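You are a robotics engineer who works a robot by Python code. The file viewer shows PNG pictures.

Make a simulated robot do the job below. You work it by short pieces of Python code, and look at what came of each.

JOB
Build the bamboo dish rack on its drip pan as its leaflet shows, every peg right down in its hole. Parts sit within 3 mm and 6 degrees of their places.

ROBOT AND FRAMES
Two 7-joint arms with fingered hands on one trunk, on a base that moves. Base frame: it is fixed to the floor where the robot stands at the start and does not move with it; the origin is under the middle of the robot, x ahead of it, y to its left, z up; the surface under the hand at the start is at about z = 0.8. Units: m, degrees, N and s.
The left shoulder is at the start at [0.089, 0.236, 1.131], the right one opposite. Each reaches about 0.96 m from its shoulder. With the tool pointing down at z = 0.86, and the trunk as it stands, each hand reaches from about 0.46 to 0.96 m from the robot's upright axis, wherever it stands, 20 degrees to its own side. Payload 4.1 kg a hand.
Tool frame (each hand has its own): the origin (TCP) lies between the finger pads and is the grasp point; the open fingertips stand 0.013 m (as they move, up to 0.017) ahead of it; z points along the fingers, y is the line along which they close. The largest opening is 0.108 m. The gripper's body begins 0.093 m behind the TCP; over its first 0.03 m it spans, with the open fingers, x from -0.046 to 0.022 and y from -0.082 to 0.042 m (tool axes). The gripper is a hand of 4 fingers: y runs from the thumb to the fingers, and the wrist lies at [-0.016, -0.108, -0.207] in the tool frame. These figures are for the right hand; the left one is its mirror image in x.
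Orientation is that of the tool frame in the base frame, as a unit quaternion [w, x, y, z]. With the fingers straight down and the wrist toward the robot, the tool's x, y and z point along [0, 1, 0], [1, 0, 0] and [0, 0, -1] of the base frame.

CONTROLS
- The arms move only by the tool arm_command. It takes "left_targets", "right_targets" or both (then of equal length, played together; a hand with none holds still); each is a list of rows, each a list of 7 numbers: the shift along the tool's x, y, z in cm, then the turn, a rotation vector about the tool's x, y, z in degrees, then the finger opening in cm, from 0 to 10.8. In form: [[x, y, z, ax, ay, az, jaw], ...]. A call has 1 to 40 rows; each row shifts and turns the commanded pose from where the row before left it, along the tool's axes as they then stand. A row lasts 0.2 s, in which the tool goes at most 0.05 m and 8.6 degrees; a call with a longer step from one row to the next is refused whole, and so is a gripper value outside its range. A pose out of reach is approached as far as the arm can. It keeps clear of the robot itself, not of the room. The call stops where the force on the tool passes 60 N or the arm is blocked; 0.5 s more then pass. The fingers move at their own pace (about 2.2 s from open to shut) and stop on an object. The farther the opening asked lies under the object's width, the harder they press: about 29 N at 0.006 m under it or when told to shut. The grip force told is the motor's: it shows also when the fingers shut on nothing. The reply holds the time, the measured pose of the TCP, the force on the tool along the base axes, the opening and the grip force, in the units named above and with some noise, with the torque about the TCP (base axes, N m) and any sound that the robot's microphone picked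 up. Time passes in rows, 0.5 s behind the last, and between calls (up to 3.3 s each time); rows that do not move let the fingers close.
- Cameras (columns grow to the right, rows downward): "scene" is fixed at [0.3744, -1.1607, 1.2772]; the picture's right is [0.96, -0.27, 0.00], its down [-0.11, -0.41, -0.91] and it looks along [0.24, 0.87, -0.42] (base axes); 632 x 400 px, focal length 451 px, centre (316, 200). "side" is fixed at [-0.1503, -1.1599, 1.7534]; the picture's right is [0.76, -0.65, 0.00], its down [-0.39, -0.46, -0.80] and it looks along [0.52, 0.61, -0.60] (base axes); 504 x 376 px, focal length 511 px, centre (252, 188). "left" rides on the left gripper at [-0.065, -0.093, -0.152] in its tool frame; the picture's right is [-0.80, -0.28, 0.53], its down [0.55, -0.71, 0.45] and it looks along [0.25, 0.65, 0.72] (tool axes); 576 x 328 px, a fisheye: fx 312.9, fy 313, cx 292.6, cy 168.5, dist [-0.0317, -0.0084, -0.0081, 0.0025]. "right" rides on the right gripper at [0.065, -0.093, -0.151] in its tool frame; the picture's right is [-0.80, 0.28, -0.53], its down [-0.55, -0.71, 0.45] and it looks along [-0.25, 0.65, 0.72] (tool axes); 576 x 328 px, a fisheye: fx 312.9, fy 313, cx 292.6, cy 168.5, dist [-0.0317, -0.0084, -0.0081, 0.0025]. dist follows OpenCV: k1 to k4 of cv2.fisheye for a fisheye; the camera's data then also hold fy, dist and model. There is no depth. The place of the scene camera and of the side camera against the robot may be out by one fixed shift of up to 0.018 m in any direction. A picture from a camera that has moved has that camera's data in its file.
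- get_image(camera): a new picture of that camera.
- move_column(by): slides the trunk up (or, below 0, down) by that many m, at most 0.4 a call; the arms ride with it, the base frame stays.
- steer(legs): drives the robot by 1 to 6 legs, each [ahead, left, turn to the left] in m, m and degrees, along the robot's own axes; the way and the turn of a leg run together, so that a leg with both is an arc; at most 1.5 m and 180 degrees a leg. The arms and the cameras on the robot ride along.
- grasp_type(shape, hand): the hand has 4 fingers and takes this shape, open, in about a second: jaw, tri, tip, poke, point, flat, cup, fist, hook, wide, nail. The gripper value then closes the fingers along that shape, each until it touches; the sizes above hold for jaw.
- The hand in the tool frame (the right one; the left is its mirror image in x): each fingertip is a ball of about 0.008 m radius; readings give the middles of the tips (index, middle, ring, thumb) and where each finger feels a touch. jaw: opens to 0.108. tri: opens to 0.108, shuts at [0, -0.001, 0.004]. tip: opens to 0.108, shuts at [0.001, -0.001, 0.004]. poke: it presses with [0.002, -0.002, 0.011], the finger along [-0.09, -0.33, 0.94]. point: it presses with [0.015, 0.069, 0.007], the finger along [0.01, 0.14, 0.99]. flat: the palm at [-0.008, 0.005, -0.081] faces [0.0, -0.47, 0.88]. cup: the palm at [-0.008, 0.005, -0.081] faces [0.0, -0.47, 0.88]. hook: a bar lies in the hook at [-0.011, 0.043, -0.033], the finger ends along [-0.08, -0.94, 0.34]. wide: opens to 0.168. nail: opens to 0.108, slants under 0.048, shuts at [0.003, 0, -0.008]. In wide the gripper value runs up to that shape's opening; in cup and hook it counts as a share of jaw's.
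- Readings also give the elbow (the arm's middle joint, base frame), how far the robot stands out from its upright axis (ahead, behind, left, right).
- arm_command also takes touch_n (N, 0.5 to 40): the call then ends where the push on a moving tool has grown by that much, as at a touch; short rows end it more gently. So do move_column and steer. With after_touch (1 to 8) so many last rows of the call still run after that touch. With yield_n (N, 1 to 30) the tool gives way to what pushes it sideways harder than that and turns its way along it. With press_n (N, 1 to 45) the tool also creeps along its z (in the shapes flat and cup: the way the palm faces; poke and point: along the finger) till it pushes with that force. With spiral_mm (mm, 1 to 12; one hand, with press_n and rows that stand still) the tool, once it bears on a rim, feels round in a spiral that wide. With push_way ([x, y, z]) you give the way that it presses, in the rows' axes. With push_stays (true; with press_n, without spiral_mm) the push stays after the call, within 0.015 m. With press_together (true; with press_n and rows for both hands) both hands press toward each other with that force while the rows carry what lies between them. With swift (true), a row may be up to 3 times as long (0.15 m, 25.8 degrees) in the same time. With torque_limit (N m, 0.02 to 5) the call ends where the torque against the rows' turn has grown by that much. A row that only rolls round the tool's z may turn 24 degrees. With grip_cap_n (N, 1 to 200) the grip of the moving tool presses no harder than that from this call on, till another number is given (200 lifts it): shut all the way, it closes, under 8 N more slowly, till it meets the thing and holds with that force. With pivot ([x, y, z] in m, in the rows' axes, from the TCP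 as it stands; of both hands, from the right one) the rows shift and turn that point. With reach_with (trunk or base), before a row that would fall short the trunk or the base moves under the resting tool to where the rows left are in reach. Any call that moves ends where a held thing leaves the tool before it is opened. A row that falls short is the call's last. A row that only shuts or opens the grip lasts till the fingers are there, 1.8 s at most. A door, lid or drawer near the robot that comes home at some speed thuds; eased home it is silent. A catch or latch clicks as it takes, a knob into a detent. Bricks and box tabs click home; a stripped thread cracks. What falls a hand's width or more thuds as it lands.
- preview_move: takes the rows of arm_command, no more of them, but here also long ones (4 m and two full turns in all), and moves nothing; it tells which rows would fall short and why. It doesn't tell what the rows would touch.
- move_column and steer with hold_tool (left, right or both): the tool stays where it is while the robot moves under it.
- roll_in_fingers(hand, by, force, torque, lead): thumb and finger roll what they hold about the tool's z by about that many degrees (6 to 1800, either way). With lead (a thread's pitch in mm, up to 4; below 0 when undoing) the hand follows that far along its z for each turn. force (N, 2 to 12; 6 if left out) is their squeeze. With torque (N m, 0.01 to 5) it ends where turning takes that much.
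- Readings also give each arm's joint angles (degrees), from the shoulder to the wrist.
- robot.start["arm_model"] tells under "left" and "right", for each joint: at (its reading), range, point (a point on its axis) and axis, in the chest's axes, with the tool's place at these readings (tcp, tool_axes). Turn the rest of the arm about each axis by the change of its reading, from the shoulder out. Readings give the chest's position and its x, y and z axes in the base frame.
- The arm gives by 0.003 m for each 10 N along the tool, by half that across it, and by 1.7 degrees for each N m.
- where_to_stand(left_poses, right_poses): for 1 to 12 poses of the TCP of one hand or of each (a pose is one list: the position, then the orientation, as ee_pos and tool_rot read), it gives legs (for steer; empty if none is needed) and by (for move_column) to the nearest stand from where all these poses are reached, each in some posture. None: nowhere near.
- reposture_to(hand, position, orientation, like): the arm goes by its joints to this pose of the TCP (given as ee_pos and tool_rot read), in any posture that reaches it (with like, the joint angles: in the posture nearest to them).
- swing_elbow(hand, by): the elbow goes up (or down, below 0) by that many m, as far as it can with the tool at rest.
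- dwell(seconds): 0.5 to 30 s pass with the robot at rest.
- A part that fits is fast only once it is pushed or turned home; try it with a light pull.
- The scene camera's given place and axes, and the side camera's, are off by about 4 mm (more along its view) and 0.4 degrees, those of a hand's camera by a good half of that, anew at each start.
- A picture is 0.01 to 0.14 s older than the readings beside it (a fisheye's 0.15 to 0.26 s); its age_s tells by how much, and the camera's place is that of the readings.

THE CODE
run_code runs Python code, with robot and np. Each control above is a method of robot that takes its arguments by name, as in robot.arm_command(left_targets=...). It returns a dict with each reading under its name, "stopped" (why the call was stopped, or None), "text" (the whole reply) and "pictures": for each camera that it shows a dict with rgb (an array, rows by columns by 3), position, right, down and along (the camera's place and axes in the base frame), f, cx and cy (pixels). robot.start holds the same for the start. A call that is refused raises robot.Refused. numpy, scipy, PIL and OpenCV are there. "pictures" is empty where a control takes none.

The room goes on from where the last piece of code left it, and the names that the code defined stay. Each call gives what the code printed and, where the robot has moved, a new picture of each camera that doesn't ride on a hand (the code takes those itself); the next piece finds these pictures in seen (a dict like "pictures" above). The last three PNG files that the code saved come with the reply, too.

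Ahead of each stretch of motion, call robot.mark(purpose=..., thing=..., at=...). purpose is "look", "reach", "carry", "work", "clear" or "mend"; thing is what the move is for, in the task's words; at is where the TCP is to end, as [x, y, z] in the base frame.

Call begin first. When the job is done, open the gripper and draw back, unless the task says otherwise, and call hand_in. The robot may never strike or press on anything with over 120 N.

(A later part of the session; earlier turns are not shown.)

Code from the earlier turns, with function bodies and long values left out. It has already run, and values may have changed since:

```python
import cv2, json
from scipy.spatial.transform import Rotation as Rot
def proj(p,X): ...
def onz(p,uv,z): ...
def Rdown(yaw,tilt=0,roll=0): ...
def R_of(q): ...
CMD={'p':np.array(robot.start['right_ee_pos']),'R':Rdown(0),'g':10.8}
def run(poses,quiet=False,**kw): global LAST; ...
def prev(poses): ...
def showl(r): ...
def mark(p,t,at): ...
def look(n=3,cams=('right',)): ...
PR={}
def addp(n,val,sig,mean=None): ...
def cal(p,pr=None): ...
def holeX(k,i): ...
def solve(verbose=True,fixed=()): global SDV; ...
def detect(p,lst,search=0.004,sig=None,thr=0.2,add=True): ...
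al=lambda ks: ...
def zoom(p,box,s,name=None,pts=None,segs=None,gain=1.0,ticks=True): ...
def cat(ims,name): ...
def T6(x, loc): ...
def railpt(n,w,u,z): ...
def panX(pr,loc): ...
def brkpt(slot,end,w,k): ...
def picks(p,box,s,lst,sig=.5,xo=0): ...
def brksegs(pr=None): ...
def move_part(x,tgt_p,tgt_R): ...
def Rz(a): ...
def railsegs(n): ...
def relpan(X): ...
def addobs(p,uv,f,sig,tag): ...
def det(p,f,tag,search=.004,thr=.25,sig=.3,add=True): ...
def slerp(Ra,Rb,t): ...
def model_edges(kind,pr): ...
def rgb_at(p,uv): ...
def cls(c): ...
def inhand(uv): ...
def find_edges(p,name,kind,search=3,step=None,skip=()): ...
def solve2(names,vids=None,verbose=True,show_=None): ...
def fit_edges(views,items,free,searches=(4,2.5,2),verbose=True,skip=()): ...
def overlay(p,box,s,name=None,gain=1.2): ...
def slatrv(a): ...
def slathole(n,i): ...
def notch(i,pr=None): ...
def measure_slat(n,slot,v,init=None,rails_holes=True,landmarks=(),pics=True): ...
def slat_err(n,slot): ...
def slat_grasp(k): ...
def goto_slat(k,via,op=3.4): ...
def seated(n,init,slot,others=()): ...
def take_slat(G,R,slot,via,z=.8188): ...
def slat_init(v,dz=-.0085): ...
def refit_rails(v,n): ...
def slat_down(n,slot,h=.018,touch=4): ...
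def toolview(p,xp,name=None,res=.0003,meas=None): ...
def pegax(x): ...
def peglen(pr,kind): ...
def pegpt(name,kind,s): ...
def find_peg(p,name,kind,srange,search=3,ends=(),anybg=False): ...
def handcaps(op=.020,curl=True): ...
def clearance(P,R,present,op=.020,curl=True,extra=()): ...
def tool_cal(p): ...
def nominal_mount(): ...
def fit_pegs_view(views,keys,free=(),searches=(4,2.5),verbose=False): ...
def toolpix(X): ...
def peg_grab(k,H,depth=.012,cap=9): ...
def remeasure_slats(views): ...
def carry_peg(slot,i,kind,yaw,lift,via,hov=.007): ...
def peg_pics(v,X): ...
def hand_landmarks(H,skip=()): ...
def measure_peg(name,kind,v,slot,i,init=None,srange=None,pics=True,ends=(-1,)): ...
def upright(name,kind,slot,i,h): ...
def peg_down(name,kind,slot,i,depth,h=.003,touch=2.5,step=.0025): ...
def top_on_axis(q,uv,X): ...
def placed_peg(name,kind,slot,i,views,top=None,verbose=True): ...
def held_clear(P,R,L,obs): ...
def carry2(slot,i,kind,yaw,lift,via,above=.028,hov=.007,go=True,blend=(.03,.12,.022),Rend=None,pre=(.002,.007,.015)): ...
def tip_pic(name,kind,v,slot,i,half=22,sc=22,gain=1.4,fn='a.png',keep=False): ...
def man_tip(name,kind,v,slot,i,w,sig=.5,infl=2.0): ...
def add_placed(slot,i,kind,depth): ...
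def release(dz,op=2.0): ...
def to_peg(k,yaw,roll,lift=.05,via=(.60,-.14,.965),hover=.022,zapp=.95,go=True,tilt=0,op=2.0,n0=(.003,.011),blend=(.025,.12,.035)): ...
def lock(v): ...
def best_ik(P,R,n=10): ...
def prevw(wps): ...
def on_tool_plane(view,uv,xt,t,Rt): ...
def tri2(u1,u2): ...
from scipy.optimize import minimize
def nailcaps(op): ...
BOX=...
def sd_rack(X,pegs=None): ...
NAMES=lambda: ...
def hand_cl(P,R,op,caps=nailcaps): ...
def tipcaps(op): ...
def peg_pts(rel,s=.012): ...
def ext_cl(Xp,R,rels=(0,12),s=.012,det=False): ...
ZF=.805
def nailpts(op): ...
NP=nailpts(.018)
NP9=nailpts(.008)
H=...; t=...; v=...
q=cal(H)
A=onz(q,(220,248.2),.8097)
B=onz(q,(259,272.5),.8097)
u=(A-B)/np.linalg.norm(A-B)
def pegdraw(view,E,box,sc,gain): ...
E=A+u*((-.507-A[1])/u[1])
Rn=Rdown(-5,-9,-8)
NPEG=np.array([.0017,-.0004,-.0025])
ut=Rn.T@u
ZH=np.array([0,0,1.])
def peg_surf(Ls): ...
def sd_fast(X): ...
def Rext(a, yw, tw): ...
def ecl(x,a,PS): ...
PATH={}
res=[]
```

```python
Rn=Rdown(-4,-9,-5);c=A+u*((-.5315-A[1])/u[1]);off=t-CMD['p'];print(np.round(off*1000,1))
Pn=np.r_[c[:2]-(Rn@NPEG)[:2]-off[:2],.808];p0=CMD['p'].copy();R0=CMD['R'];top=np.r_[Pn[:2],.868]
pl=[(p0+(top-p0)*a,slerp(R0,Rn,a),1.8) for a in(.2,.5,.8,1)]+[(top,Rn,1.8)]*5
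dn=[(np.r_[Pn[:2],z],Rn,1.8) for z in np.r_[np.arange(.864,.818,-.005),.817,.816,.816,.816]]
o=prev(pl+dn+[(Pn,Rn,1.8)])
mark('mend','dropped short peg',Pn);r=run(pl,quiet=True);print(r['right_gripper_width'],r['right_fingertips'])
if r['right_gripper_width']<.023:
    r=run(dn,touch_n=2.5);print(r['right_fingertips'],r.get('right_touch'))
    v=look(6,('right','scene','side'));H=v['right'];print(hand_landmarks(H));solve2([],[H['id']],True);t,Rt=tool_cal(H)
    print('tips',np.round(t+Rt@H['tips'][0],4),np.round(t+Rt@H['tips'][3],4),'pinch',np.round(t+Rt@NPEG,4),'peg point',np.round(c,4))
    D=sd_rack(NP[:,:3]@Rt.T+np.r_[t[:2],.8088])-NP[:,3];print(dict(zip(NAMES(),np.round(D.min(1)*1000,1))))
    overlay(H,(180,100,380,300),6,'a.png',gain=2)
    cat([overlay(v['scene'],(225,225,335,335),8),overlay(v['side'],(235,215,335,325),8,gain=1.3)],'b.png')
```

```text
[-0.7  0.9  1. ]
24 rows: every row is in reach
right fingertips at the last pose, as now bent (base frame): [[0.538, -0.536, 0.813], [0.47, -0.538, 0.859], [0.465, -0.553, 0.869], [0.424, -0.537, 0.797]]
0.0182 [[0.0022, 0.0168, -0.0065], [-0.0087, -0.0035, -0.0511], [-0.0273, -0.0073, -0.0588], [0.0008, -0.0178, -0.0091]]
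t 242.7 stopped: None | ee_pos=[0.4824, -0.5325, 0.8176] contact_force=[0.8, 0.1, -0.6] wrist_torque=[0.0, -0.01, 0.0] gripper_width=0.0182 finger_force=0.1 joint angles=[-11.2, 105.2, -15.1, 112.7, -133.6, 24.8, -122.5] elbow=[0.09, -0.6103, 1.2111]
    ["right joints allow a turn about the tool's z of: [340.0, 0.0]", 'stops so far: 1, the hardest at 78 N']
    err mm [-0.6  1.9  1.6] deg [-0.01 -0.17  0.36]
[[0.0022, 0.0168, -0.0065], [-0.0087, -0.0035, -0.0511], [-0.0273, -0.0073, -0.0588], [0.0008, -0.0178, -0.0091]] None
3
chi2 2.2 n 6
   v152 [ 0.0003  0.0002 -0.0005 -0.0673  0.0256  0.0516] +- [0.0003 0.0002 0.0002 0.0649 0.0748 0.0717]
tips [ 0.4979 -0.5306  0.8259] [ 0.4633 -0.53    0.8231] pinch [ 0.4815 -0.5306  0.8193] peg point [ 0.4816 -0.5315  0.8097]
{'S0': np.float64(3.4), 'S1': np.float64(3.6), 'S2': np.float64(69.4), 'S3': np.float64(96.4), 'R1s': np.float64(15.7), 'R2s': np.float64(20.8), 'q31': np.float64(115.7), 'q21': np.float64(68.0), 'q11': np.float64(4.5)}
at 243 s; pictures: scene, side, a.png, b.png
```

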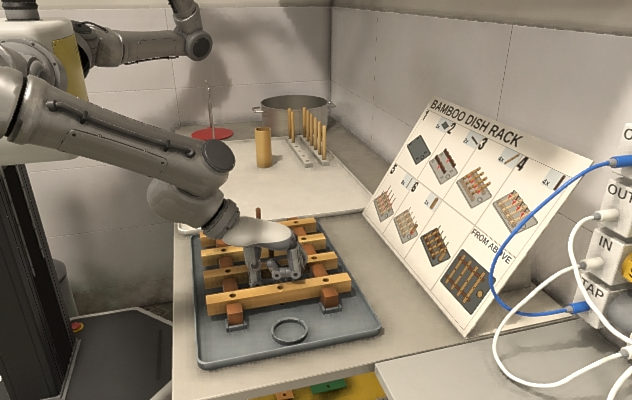

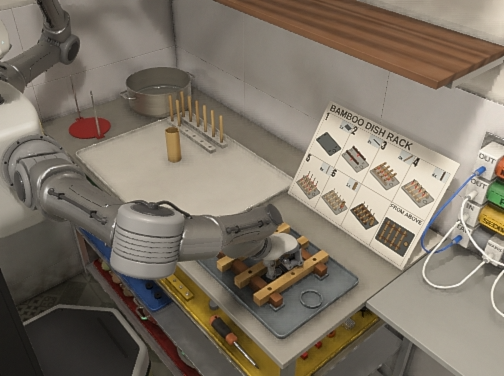

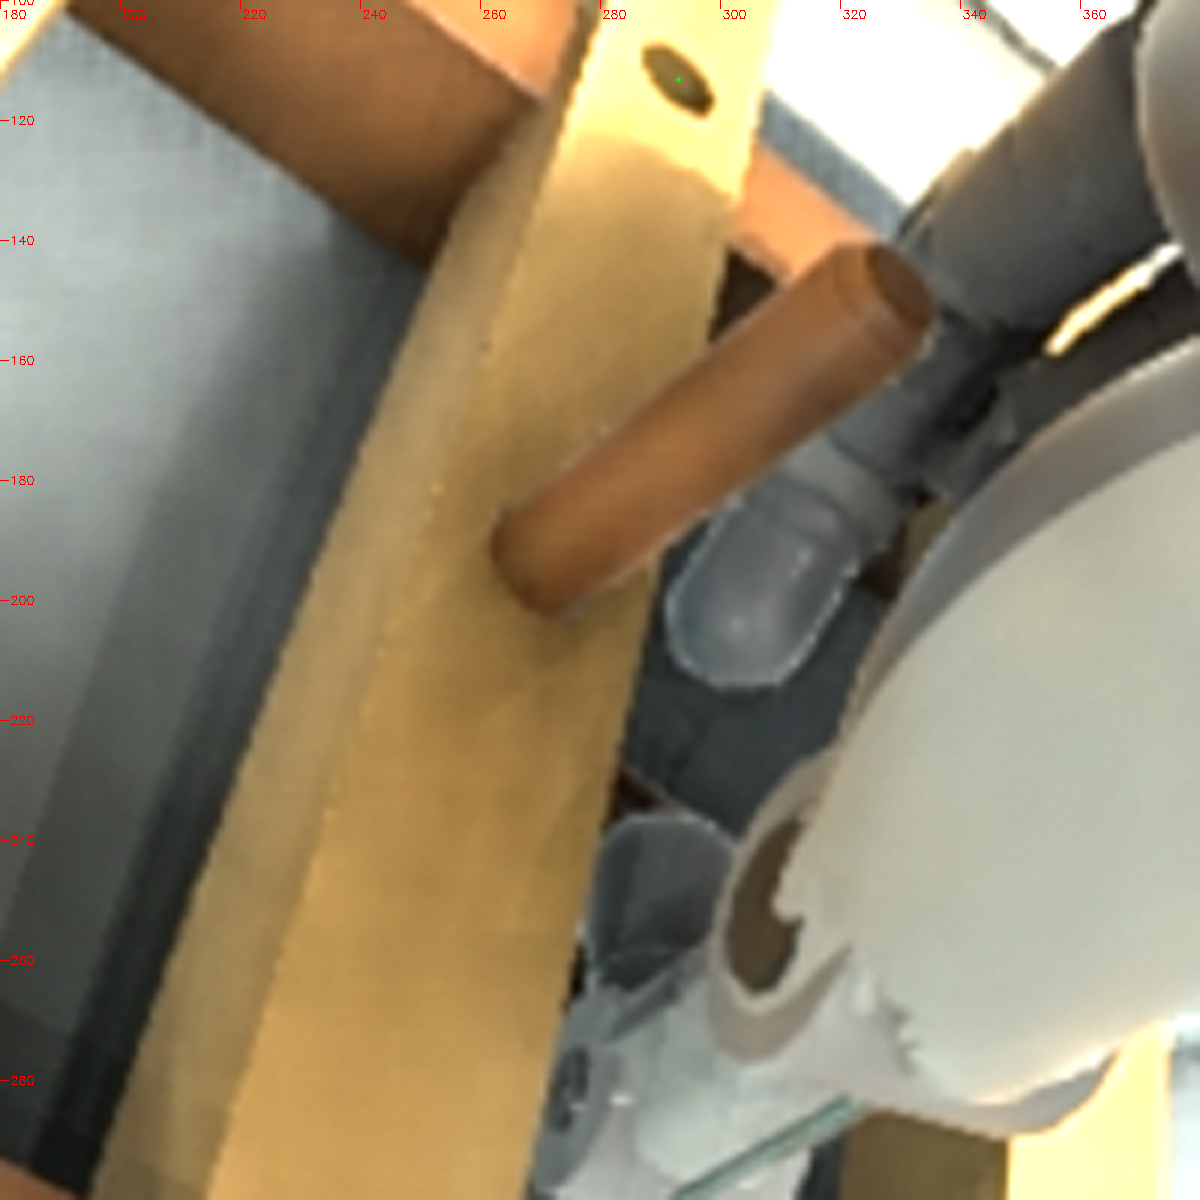

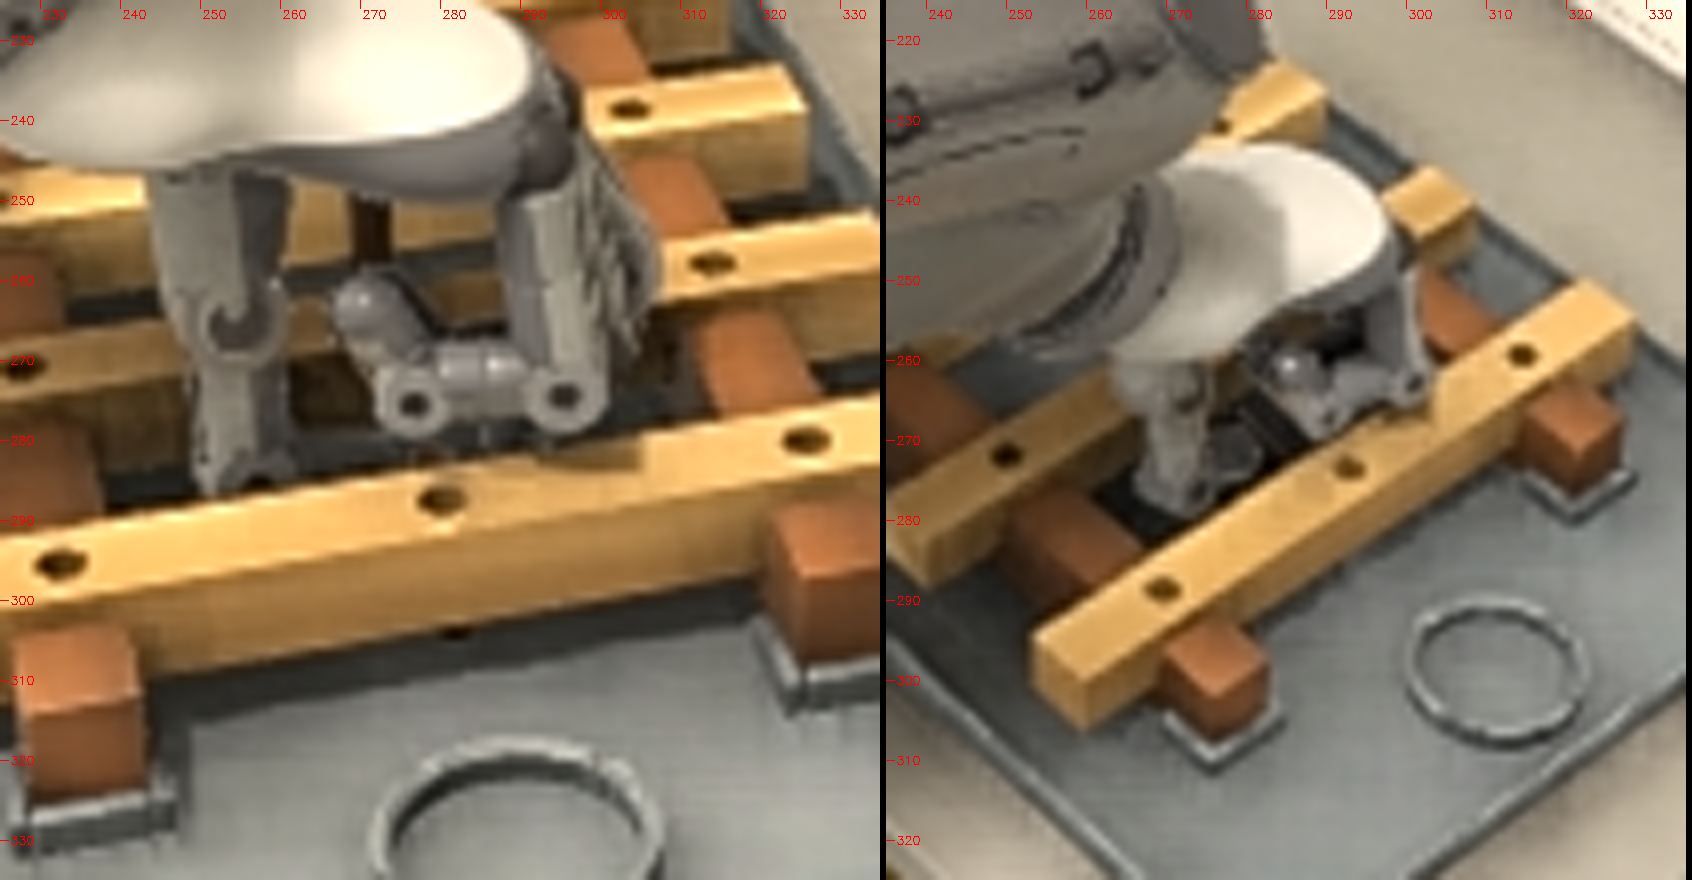

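```python
p0=CMD['p'].copy();R=CMD['R'];mark('mend','dropped short peg',p0-[0,0,.01])
r=run([(p0-[0,0,dz],R,1.8) for dz in(.002,.004,.006,.0075,.009,.010,.011,.012,.013,.014,.015)],touch_n=2.5);print(r['right_fingertips'],r.get('right_touch'))
if r['stopped']:
    CMD['p'][2]=r['right_ee_pos'][2]-.002
    r=run([(CMD['p'].copy(),R,0.0)],grip_cap_n=5,press_n=2.5);print(r['right_fingertips'],r.get('right_touch'))
    CMD['p'][2]=r['right_ee_pos'][2]-.002
    v=look(6,('right','scene','side'));H=v['right'];print(hand_landmarks(H));solve2([],[H['id']],True);t,Rt=tool_cal(H)
    print('tips',np.round(t+Rt@H['tips'][0],4),np.round(t+Rt@H['tips'][3],4),'t',np.round(t,4))
    overlay(H,(200,130,360,290),7,'a.png',gain=2.2)
    cat([overlay(v['scene'],(225,225,335,335),8,gain=1.4),overlay(v['side'],(235,215,335,325),8,gain=1.5)],'b.png')
```

```text
t 244.9 stopped: stopped in row 8 (right hand): the force on the tool changed by as much as was asked; the commanded pose now lies on the row's line, as far along as the tool got | ee_pos=[0.4817, -0.5316, 0.807] contact_force=[0.3, -0.1, 1.8] wrist_torque=[-0.03, 0.04, 0.0] gripper_width=0.0182 finger_force=0.1 joint angles=[-10.5, 103.0, -15.6, 112.2, -134.2, 25.6, -123.8] elbow=[0.0893, -0.6144, 1.1926]
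    ["right joints allow a turn about the tool's z of: [340.0, 0.0]", 'stops so far: 1, the hardest at 78 N', "stopped in row 8 (right hand): the force on the tool changed by as much as was asked; the commanded pose now lies on the row's line, as far along as the tool got"]
    err mm [-1.3  2.8  6. ] deg [-0.   -0.01  0.35]
[[0.0022, 0.0168, -0.0065], [-0.0087, -0.0035, -0.0511], [-0.0273, -0.0073, -0.0588], [0.0006, -0.0176, -0.0097]] [None, None, None, [0.0056, -0.0219, -0.0007]]
t 246.5 stopped: None | ee_pos=[0.4815, -0.5331, 0.807] contact_force=[-0.8, 0.6, 2.0] wrist_torque=[-0.01, -0.02, 0.01] gripper_width=0.0046 finger_force=5.4 joint angles=[-10.7, 103.0, -15.5, 112.2, -134.4, 25.5, -123.6] elbow=[0.0893, -0.6144, 1.1926]
    ["right joints allow a turn about the tool's z of: [340.0, 0.0]", 'stops so far: 1, the hardest at 78 N']
    err mm [-1.5  1.3  2. ] deg [ 0.08 -0.1   0.36]
[[0.0033, 0.009, -0.0077], [-0.0096, -0.0033, -0.0581], [-0.0265, -0.0071, -0.0664], [0.0022, -0.0107, -0.009]] [[0.0023, 0.0048, -0.0052], None, None, [-0.0005, -0.0049, -0.003]]
2
chi2 0.0 n 4
   v155 [ 0.001   0.0006  0.0003 -0.0032 -0.0134  0.0064] +- [0.0003 0.0002 0.0003 0.0668 0.0766 0.0738]
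tips [ 0.4897 -0.5298  0.8156] [ 0.47   -0.5298  0.8138] t [ 0.4818 -0.5334  0.8068]
at 247 s; pictures: scene, side, a.png, b.png
```

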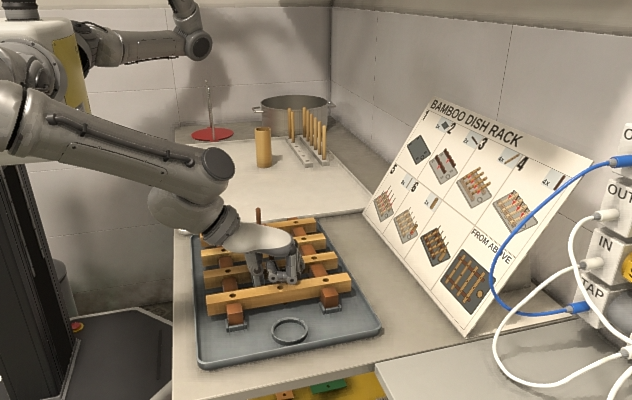

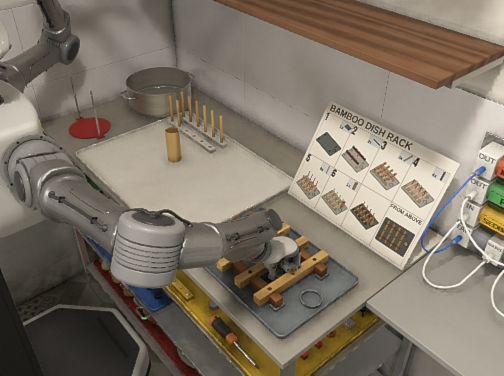

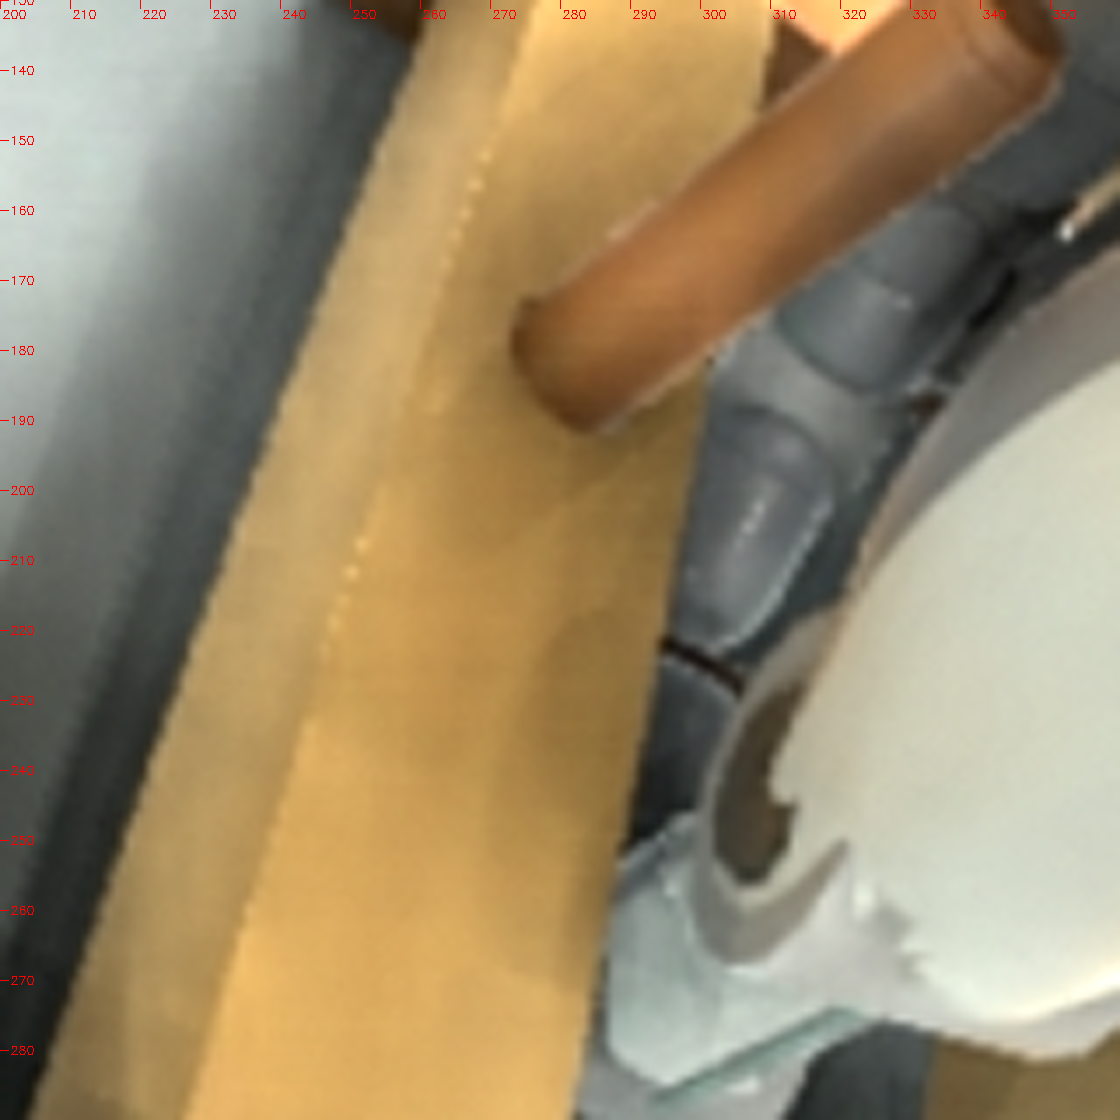

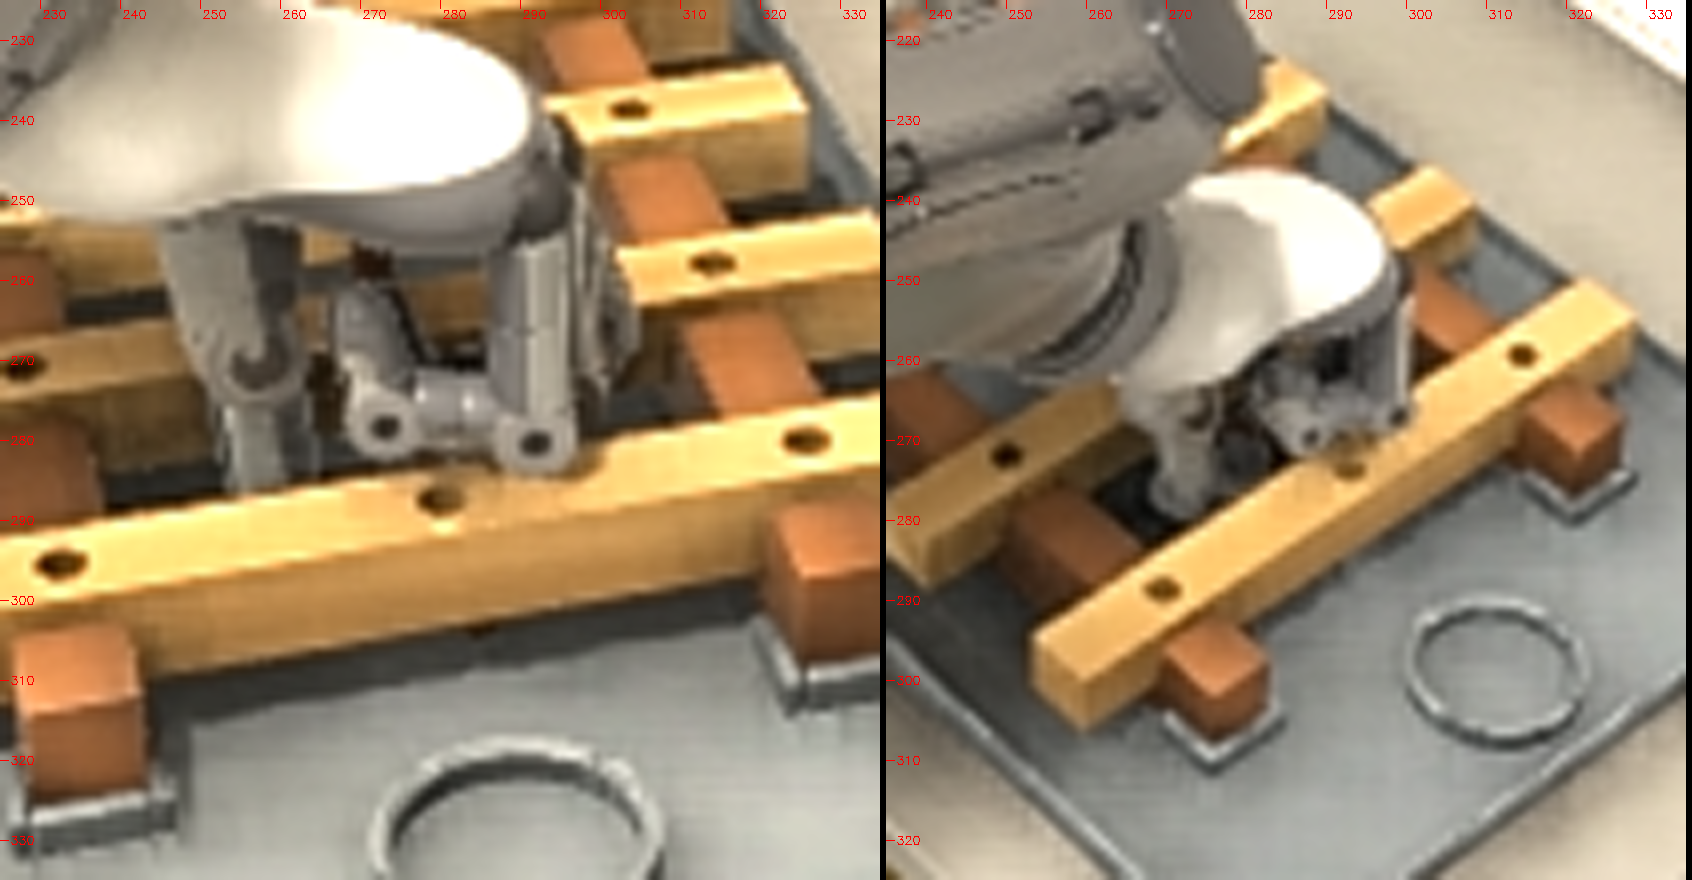

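```python
Rn=Rt.copy();u=np.array([np.sin(np.radians(4)),np.cos(np.radians(4)),0]);ut=Rn.T@u
NPEG=Rt.T@(np.array([.4812,-.5315,.8098])-t);print(np.round(NPEG,4),np.round(ut,3))
print(on_tool_plane(v['scene'],(291.7,280),-.039,t,Rt),on_tool_plane(v['scene'],(273,278),-.036,t,Rt))
ZF=.8053;Ls=.0355;PS=peg_surf(Ls);x=np.array([-538.,812.5,0,0]);path=[]
for a in range(0,56,5):
    xp=x.copy();x0=x+[0,Ls*1000*np.radians(5)*np.cos(np.radians(a))*(a>0),0,0]
    def f(z):
        h,p,fl,hf=ecl(z,a,PS);return -min(h*1000+.5,p*1000,fl*1000+1.5,hf*1000+2.5,4)+.002*(z[2]-xp[2]+2.5)**2+.006*(z[3]-xp[3])**2+.002*(z[0]-xp[0])**2+.002*(z[1]-x0[1])**2
    best=min((minimize(f,x0+d,method='Nelder-Mead',options=dict(maxfev=200,initial_simplex=x0+d+np.r_[np.zeros((1,4)),np.diag([2,2,-6,4])])) for d in([0,0,0,0],[0,0,-6,0],[0,2,-3,-3])),key=lambda r:r.fun)
    x=best.x;path.append((a,x));print(a,np.round(x,1),np.round(np.array(ecl(x,a,PS))*1000,1))
```

```text
[ 0.0016 -0.0002 -0.0032] [ 0.996  0.019 -0.084]
(array([-0.039 ,  0.0207, -0.0404]), array([ 0.4934, -0.5694,  0.8532])) (array([-0.036 , -0.0071, -0.0509]), array([ 0.4646, -0.564 ,  0.8588]))
0 [-537.6  812.6   -1.6    0.9] [3.4 3.9 2.9 1.4]
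5 [-538.2  815.4    3.8   -0.6] [2.7 3.2 2.7 4.3]
10 [-537.5  818.8    2.1   -1. ] [1.6 2.1 3.2 7.2]
15 [-537.4  821.4   -7.8   -3.6] [1.3 1.8 3.  8.8]
20 [-536.5  823.5  -19.4   -6. ] [ 1.6  2.1  2.3 10. ]
25 [-535.7  826.4  -19.5   -5. ] [ 1.3  1.8  2.6 12.9]
30 [-535.8  830.4  -20.1   -5. ] [ 1.1  1.6  4.1 16.7]
35 [-531.6  835.2  -12.2   -7.2] [ 1.5  2.   6.6 20.8]
40 [-526.8  847.8   -3.8   -5.9] [ 4.9  4.  17.  33.4]
45 [-526.8  849.9   -6.3   -5.9] [ 6.3  5.3 17.2 35. ]
50 [-526.8  851.9   -8.8   -5.9] [ 3.9  6.7 17.4 36.5]
55 [-526.8  856.1  -11.3   -6. ] [ 3.5  8.2 20.  40.2]
at 247 s; pictures: none, as the robot has not moved
```

```python
from scipy.interpolate import PchipInterpolator
KN=np.array([[0,-537.6,812.6,0,0],[5,-537.8,815.4,-2,-1],[10,-537.6,818.5,-5,-2.5],[15,-537.2,821.2,-11,-4.5],[20,-536.5,823.7,-17,-5.5],[25,-535.8,826.6,-19,-5.3],[30,-535,830.4,-18.5,-5.5],[35,-532.3,835.5,-16,-6.3],[38,-529.3,842,-15,-6],[40,-528,851,-15,-6],[43,-528.5,863,-17,-6]])
KI=PchipInterpolator(np.arange(len(KN)),KN)
def extpose(s):
    k=KI(s);R=Rext(k[0],k[3],k[4]);return np.array([.481,k[1]/1000,k[2]/1000])-R@NPEG,R
for s in np.arange(0,10.1,.5): k=KI(s);print(s,np.round(np.array(ecl(k[1:],k[0],PS))*1000,1),end=' | ')
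X=slathole('S0',1)(PR);off=t-CMD['p'];Roff=Rt@CMD['R'].T
def tocmd(P,R): return P-off,Roff.T@R
for yw in(-25,-35,-45,-55):
    R=Rext(90,yw,0);o=[]
    for dep in(.012,.019):
        P=X+[0,0,Ls-dep]-R@NPEG;W=NP[:,:3]@R.T+P;D=sd_rack(W)-NP[:,3];o.append((round(D.min()*1000,1),NAMES()[D.min(1).argmin()],round((W[:,2]-NP[:,3]).min(),4)))
    print('\nyaw',yw,o,'wrist',np.round(P+R@[-.016,-.108,-.207],3),'cam',np.round(P+R@[.065,-.093,-.151],3))
    pl=[tocmd(*extpose(s))+(0.0,) for s in np.arange(0,10.1,.5)]
    for a,yy,Xp in((50,-20,[.483,-.535,.885]),(58,-25,[.482,-.545,.897]),(66,(yw-25)/2,[.48,-.555,.90]),(74,yw,[.477,-.563,.90]),(82,yw,[.475,-.569,.895]),(90,yw,X+[0,0,Ls+.007]),(90,yw,X+[0,0,Ls-.019])):
        R=Rext(a,yy,-6*(90-a)/47);pl.append(tocmd(np.array(Xp)-R@NPEG,R)+(0.0,))
    prev(pl)
```

```text
0.0 [3.7 4.  2.9 1.2] | 0.5 [3.1 3.  2.7 2.7] | 1.0 [2.2 2.6 2.7 4.2] | 1.5 [1.7 2.5 2.8 5.4] | 2.0 [1.5 2.  2.9 6.5] | 2.5 [1.3 1.7 2.8 7.5] | 3.0 [1.3 1.8 2.7 8.4] | 3.5 [1.4 1.8 2.6 9.3] | 4.0 [ 1.6  1.8  2.5 10.3] | 4.5 [ 1.8  1.8  2.5 11.6] | 5.0 [ 1.5  1.6  2.8 13. ] | 5.5 [ 1.2  1.6  3.3 14.7] | 6.0 [ 1.1  1.6  4.1 16.6] | 6.5 [ 0.8  0.7  5.2 18.7] | 7.0 [ 0.1  1.7  6.9 21.3] | 7.5 [-1.   0.   9.1 24.3] | 8.0 [-1.4  1.7 12.  27.8] | 8.5 [ 1.7  2.9 15.8 31.9] | 9.0 [ 4.9  3.7 20.2 36.6] | 9.5 [ 9.4  4.1 25.2 42.1] | 10.0 [ 9.8  4.4 31.  48.3] | 
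yaw -25 [(np.float64(12.3), 'S0', np.float64(0.8258)), (np.float64(5.3), 'S0', np.float64(0.8188))] wrist [ 0.263 -0.665  0.857] cam [ 0.313 -0.624  0.933]
28 rows: every row is in reach
right fingertips at the last pose, as now bent (base frame): [[0.48, -0.58, 0.86], [0.437, -0.612, 0.852], [0.429, -0.618, 0.835], [0.463, -0.568, 0.859]]

yaw -35 [(np.float64(8.1), 'R2s', np.float64(0.8258)), (np.float64(5.6), 'S0', np.float64(0.8188))] wrist [ 0.25  -0.627  0.857] cam [ 0.306 -0.595  0.933]
28 rows: every row is in reach
right fingertips at the last pose, as now bent (base frame): [[0.478, -0.58, 0.86], [0.431, -0.605, 0.852], [0.422, -0.609, 0.835], [0.464, -0.566, 0.859]]

yaw -45 [(np.float64(0.3), 'R2s', np.float64(0.8258)), (np.float64(-0.4), 'R2s', np.float64(0.8188))] wrist [ 0.244 -0.587  0.857] cam [ 0.304 -0.566  0.933]
28 rows: every row is in reach
right fingertips at the last pose, as now bent (base frame): [[0.476, -0.58, 0.86], [0.425, -0.597, 0.852], [0.416, -0.599, 0.835], [0.465, -0.564, 0.859]]

yaw -55 [(np.float64(-7.8), 'R2s', np.float64(0.8258)), (np.float64(-8.2), 'R2s', np.float64(0.8188))] wrist [ 0.244 -0.547  0.857] cam [ 0.308 -0.536  0.933]
28 rows: every row is in reach
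right fingertips at the last pose, as now bent (base frame): [[0.474, -0.58, 0.86], [0.422, -0.588, 0.852], [0.412, -0.589, 0.835], [0.466, -0.562, 0.859]]
at 247 s; pictures: scene, side
```

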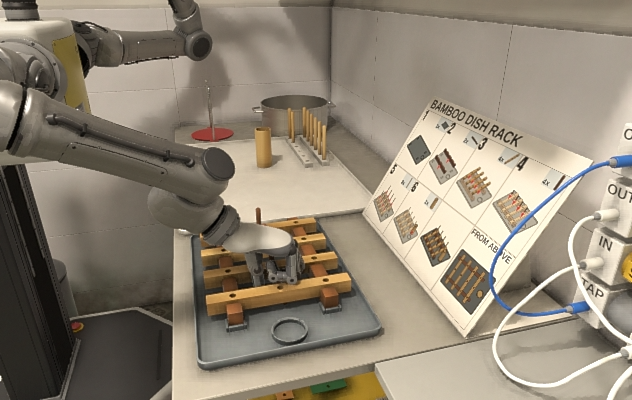

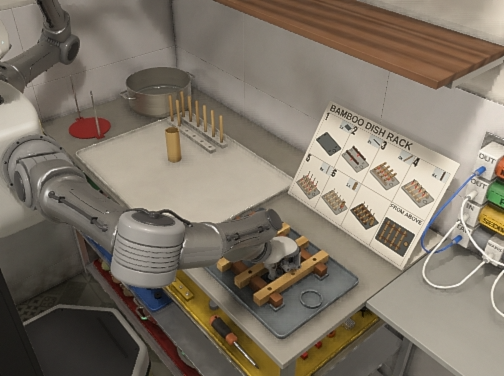

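```python
KN[6]=[30,-535.3,830.4,-17,-5.5];KN[7]=[35,-532.3,835.4,-11.5,-6.5];KN[8]=[38,-529.6,842,-8,-6];KN[9]=[40,-528.3,851,-8,-6];KN[10]=[43,-528.8,863,-11,-6]
KI=PchipInterpolator(np.arange(len(KN)),KN)
for s in np.arange(5,10.1,.5): k=KI(s);print(s,np.round(np.array(ecl(k[1:],k[0],PS))*1000,1),end=' | ')
camoff=t-H['meas'][0];off=np.array([0.,0,0])+ (t-CMD['p']);off[2]=.0012
def report(r,s):
    P,R=extpose(s);Rm=R_of(r['right_tool_rot']);pm=np.array(r['right_ee_pos'])+[0,.0003,0]
    print('   pinch error mm',np.round((pm+Rm@NPEG-(P+R@NPEG))*1000,1),r['right_fingertips'][0],r['right_fingertips'][3],r.get('right_touch'))
p0=CMD['p'].copy();R0=CMD['R'];P1,R1_=tocmd(*extpose(0))
pl=[(p0+[0,0,.002],R0,0.0),(p0+[0,-.0005,.0035],R0,0.0),(np.r_[(p0[:2]+P1[:2])/2,P1[2]],R1_,0.0),(P1,R1_,0.0)]+[tocmd(*extpose(s))+(0.0,) for s in(.33,.66,1,1.33,1.66,2,2)]
mark('mend','dropped short peg',pl[-1][0]);r=run(pl,touch_n=5);report(r,2)
v=look(4,('right','scene','side'));H=v['right']
overlay(H,(200,130,360,290),7,'a.png',gain=2.2)
cat([overlay(v['scene'],(225,225,335,335),8,gain=1.4),overlay(v['side'],(235,215,335,325),8,gain=1.5)],'b.png')
```

```text
5.0 [ 1.5  1.6  2.8 13. ] | 5.5 [ 1.2  1.4  3.3 14.7] | 6.0 [ 1.1  1.7  4.1 16.6] | 6.5 [ 1.2  0.6  5.2 18.7] | 7.0 [ 1.8  1.3  6.8 21.2] | 7.5 [ 3.1 -0.2  9.1 24.3] | 8.0 [ 3.1  0.7 12.  27.8] | 8.5 [ 3.9  1.9 15.8 31.9] | 9.0 [ 7.4  2.7 20.2 36.6] | 9.5 [11.5  3.1 25.2 42.1] | 10.0 [11.4  3.4 31.  48.3] | t 249.2 stopped: None | ee_pos=[0.4835, -0.5387, 0.8155] contact_force=[0.0, -0.5, 0.0] wrist_torque=[-0.01, -0.04, -0.04] gripper_width=0.0042 finger_force=5.0 joint angles=[-18.5, 106.4, -11.3, 110.2, -137.6, 16.5, -107.8] elbow=[0.0878, -0.6094, 1.218]
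    ["right joints allow a turn about the tool's z of: [350.0, 0.0]", 'stops so far: 1, the hardest at 78 N']
    err mm [0.7 1.3 1.4] deg [0.13 0.26 0.22]
   pinch error mm [1.9 0.6 0.2] [0.0033, 0.009, -0.0077] [0.0022, -0.0107, -0.009] [[0.0015, 0.0043, -0.0037], None, None, [0.0005, -0.0039, -0.0033]]
at 249 s; pictures: scene, side, a.png, b.png
```

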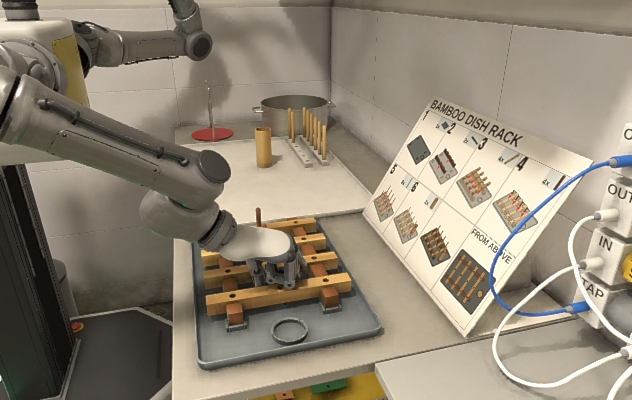

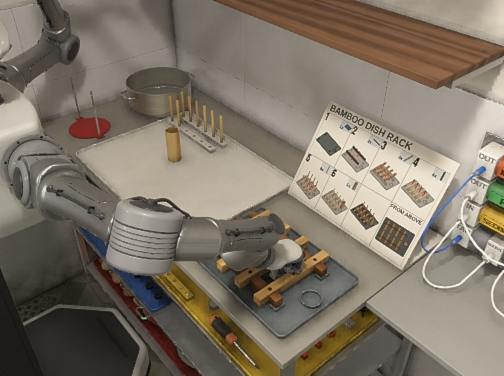

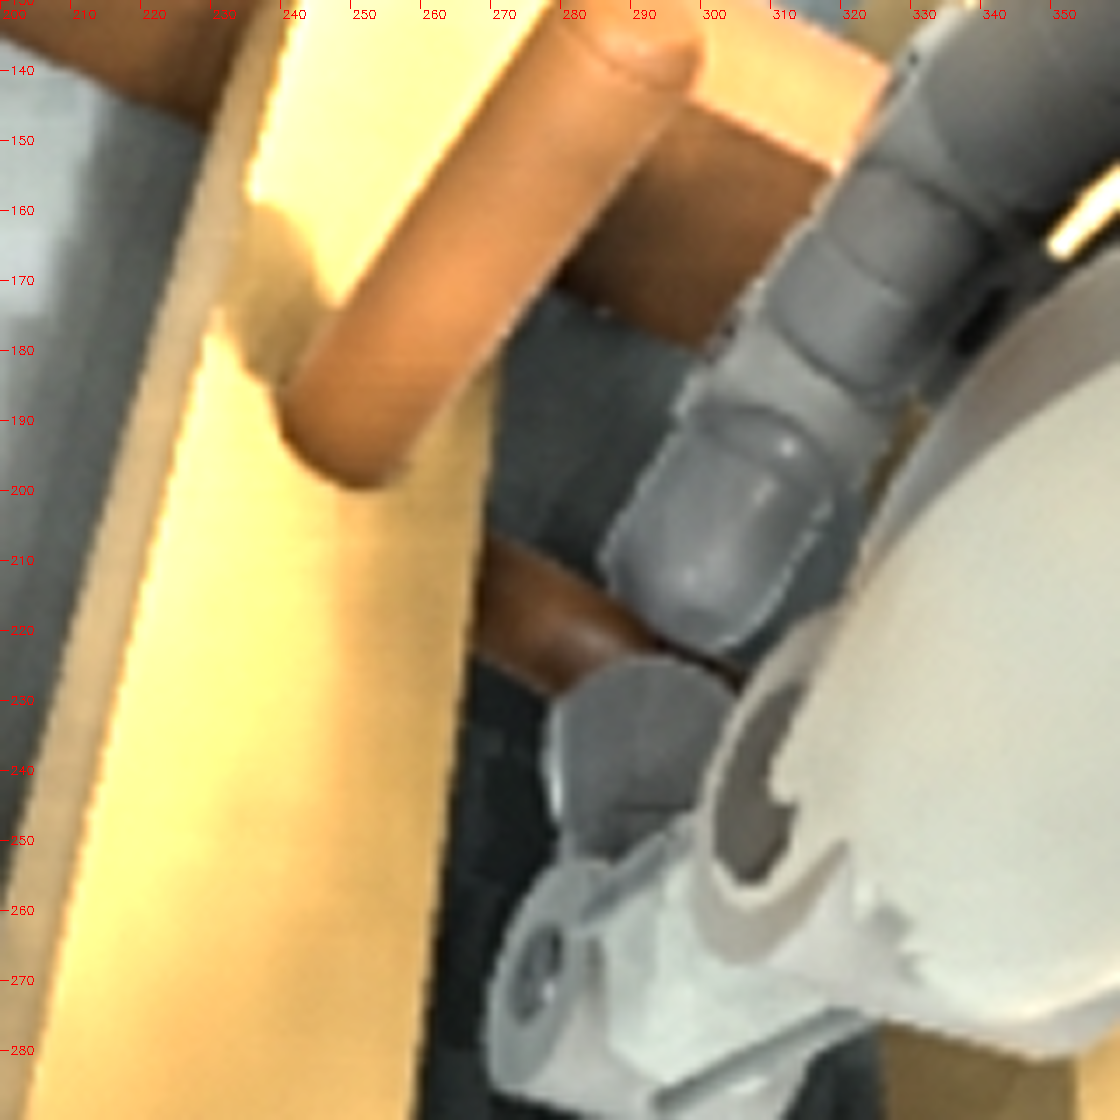

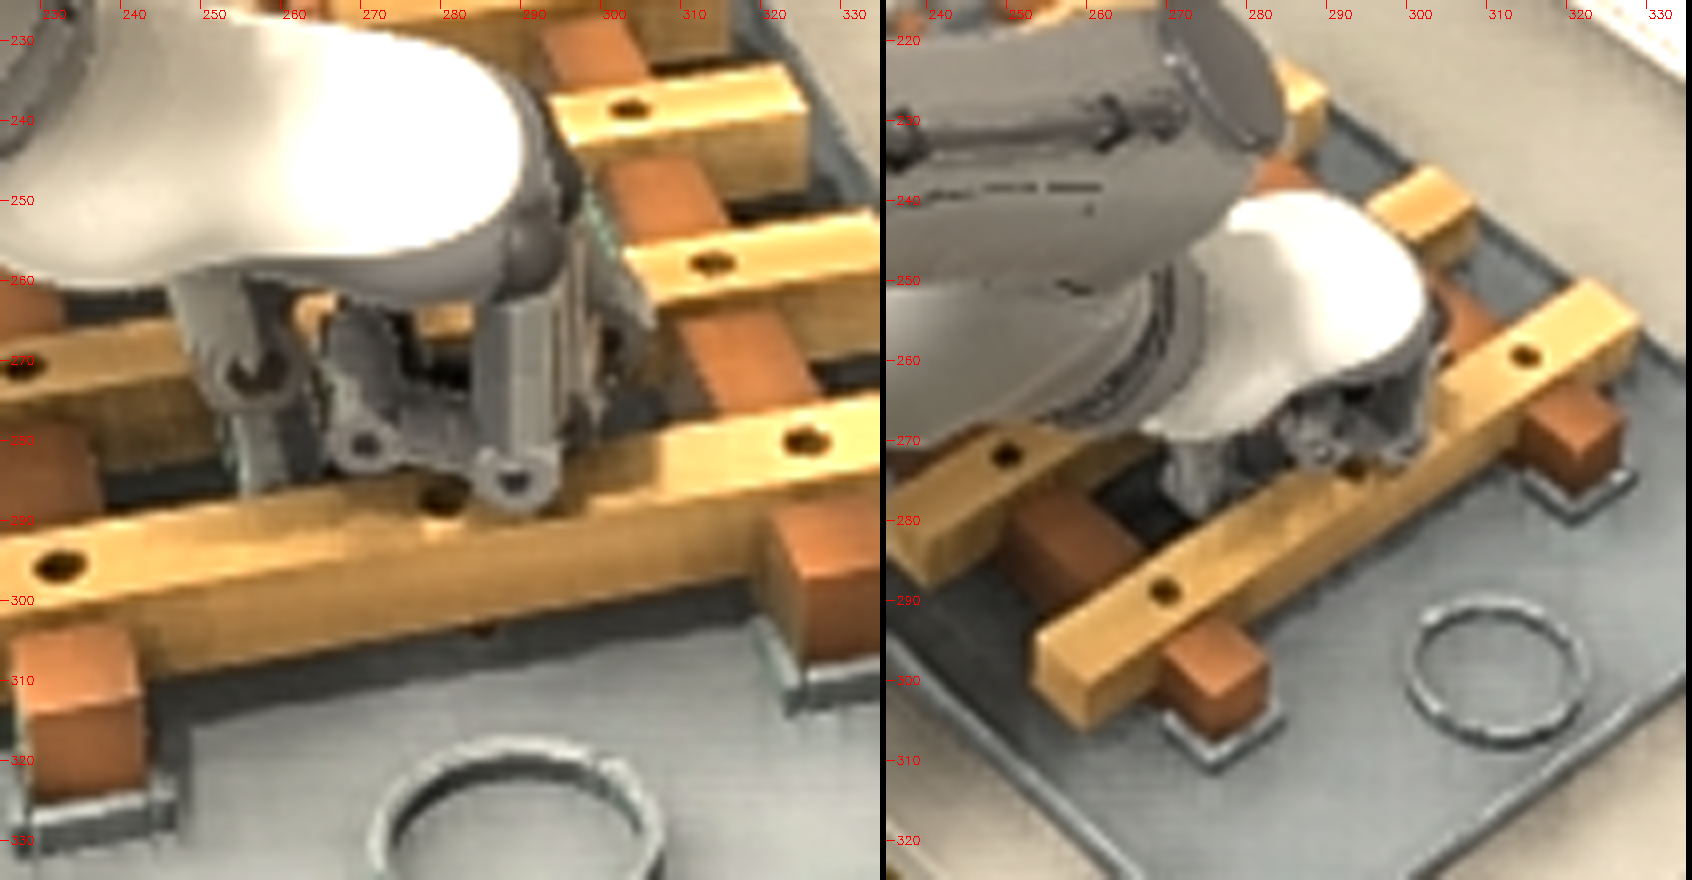

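```python
pl=[tocmd(*extpose(s))+(0.0,) for s in np.r_[np.arange(2.25,6.01,.25),6]]
o=prev(pl)
mark('mend','dropped short peg',pl[-1][0]);r=run(pl,touch_n=5);report(r,6)
v=look(4,('right','scene','side'));H=v['right']
overlay(H,(200,130,360,290),7,'a.png',gain=2.2)
cat([overlay(v['scene'],(225,225,335,335),8,gain=1.4),overlay(v['side'],(235,215,335,325),8,gain=1.5)],'b.png')
```

```text
17 rows: every row is in reach
right fingertips at the last pose, as now bent (base frame): [[0.489, -0.539, 0.837], [0.454, -0.559, 0.876], [0.442, -0.576, 0.875], [0.471, -0.531, 0.832]]
t 252.8 stopped: None | ee_pos=[0.4822, -0.5361, 0.8267] contact_force=[-0.4, 0.1, -0.1] wrist_torque=[0.02, -0.02, -0.02] gripper_width=0.0043 finger_force=5.0 joint angles=[-40.5, 94.7, 14.7, 109.5, -138.0, 14.3, -95.6] elbow=[0.0304, -0.6199, 1.1626]
    ["right joints allow a turn about the tool's z of: [340.0, -60.0]", 'stops so far: 1, the hardest at 78 N']
    err mm [-0.9  0.7  0.9] deg [-0.05  0.    0.2 ]
   pinch error mm [ 0.4 -0.  -0.3] [0.0037, 0.0109, -0.0069] [0.0019, -0.0099, -0.0093] [[0.0012, 0.0048, -0.0018], None, None, [-0.0018, -0.0042, -0.003]]
at 253 s; pictures: scene, side, a.png, b.png
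```

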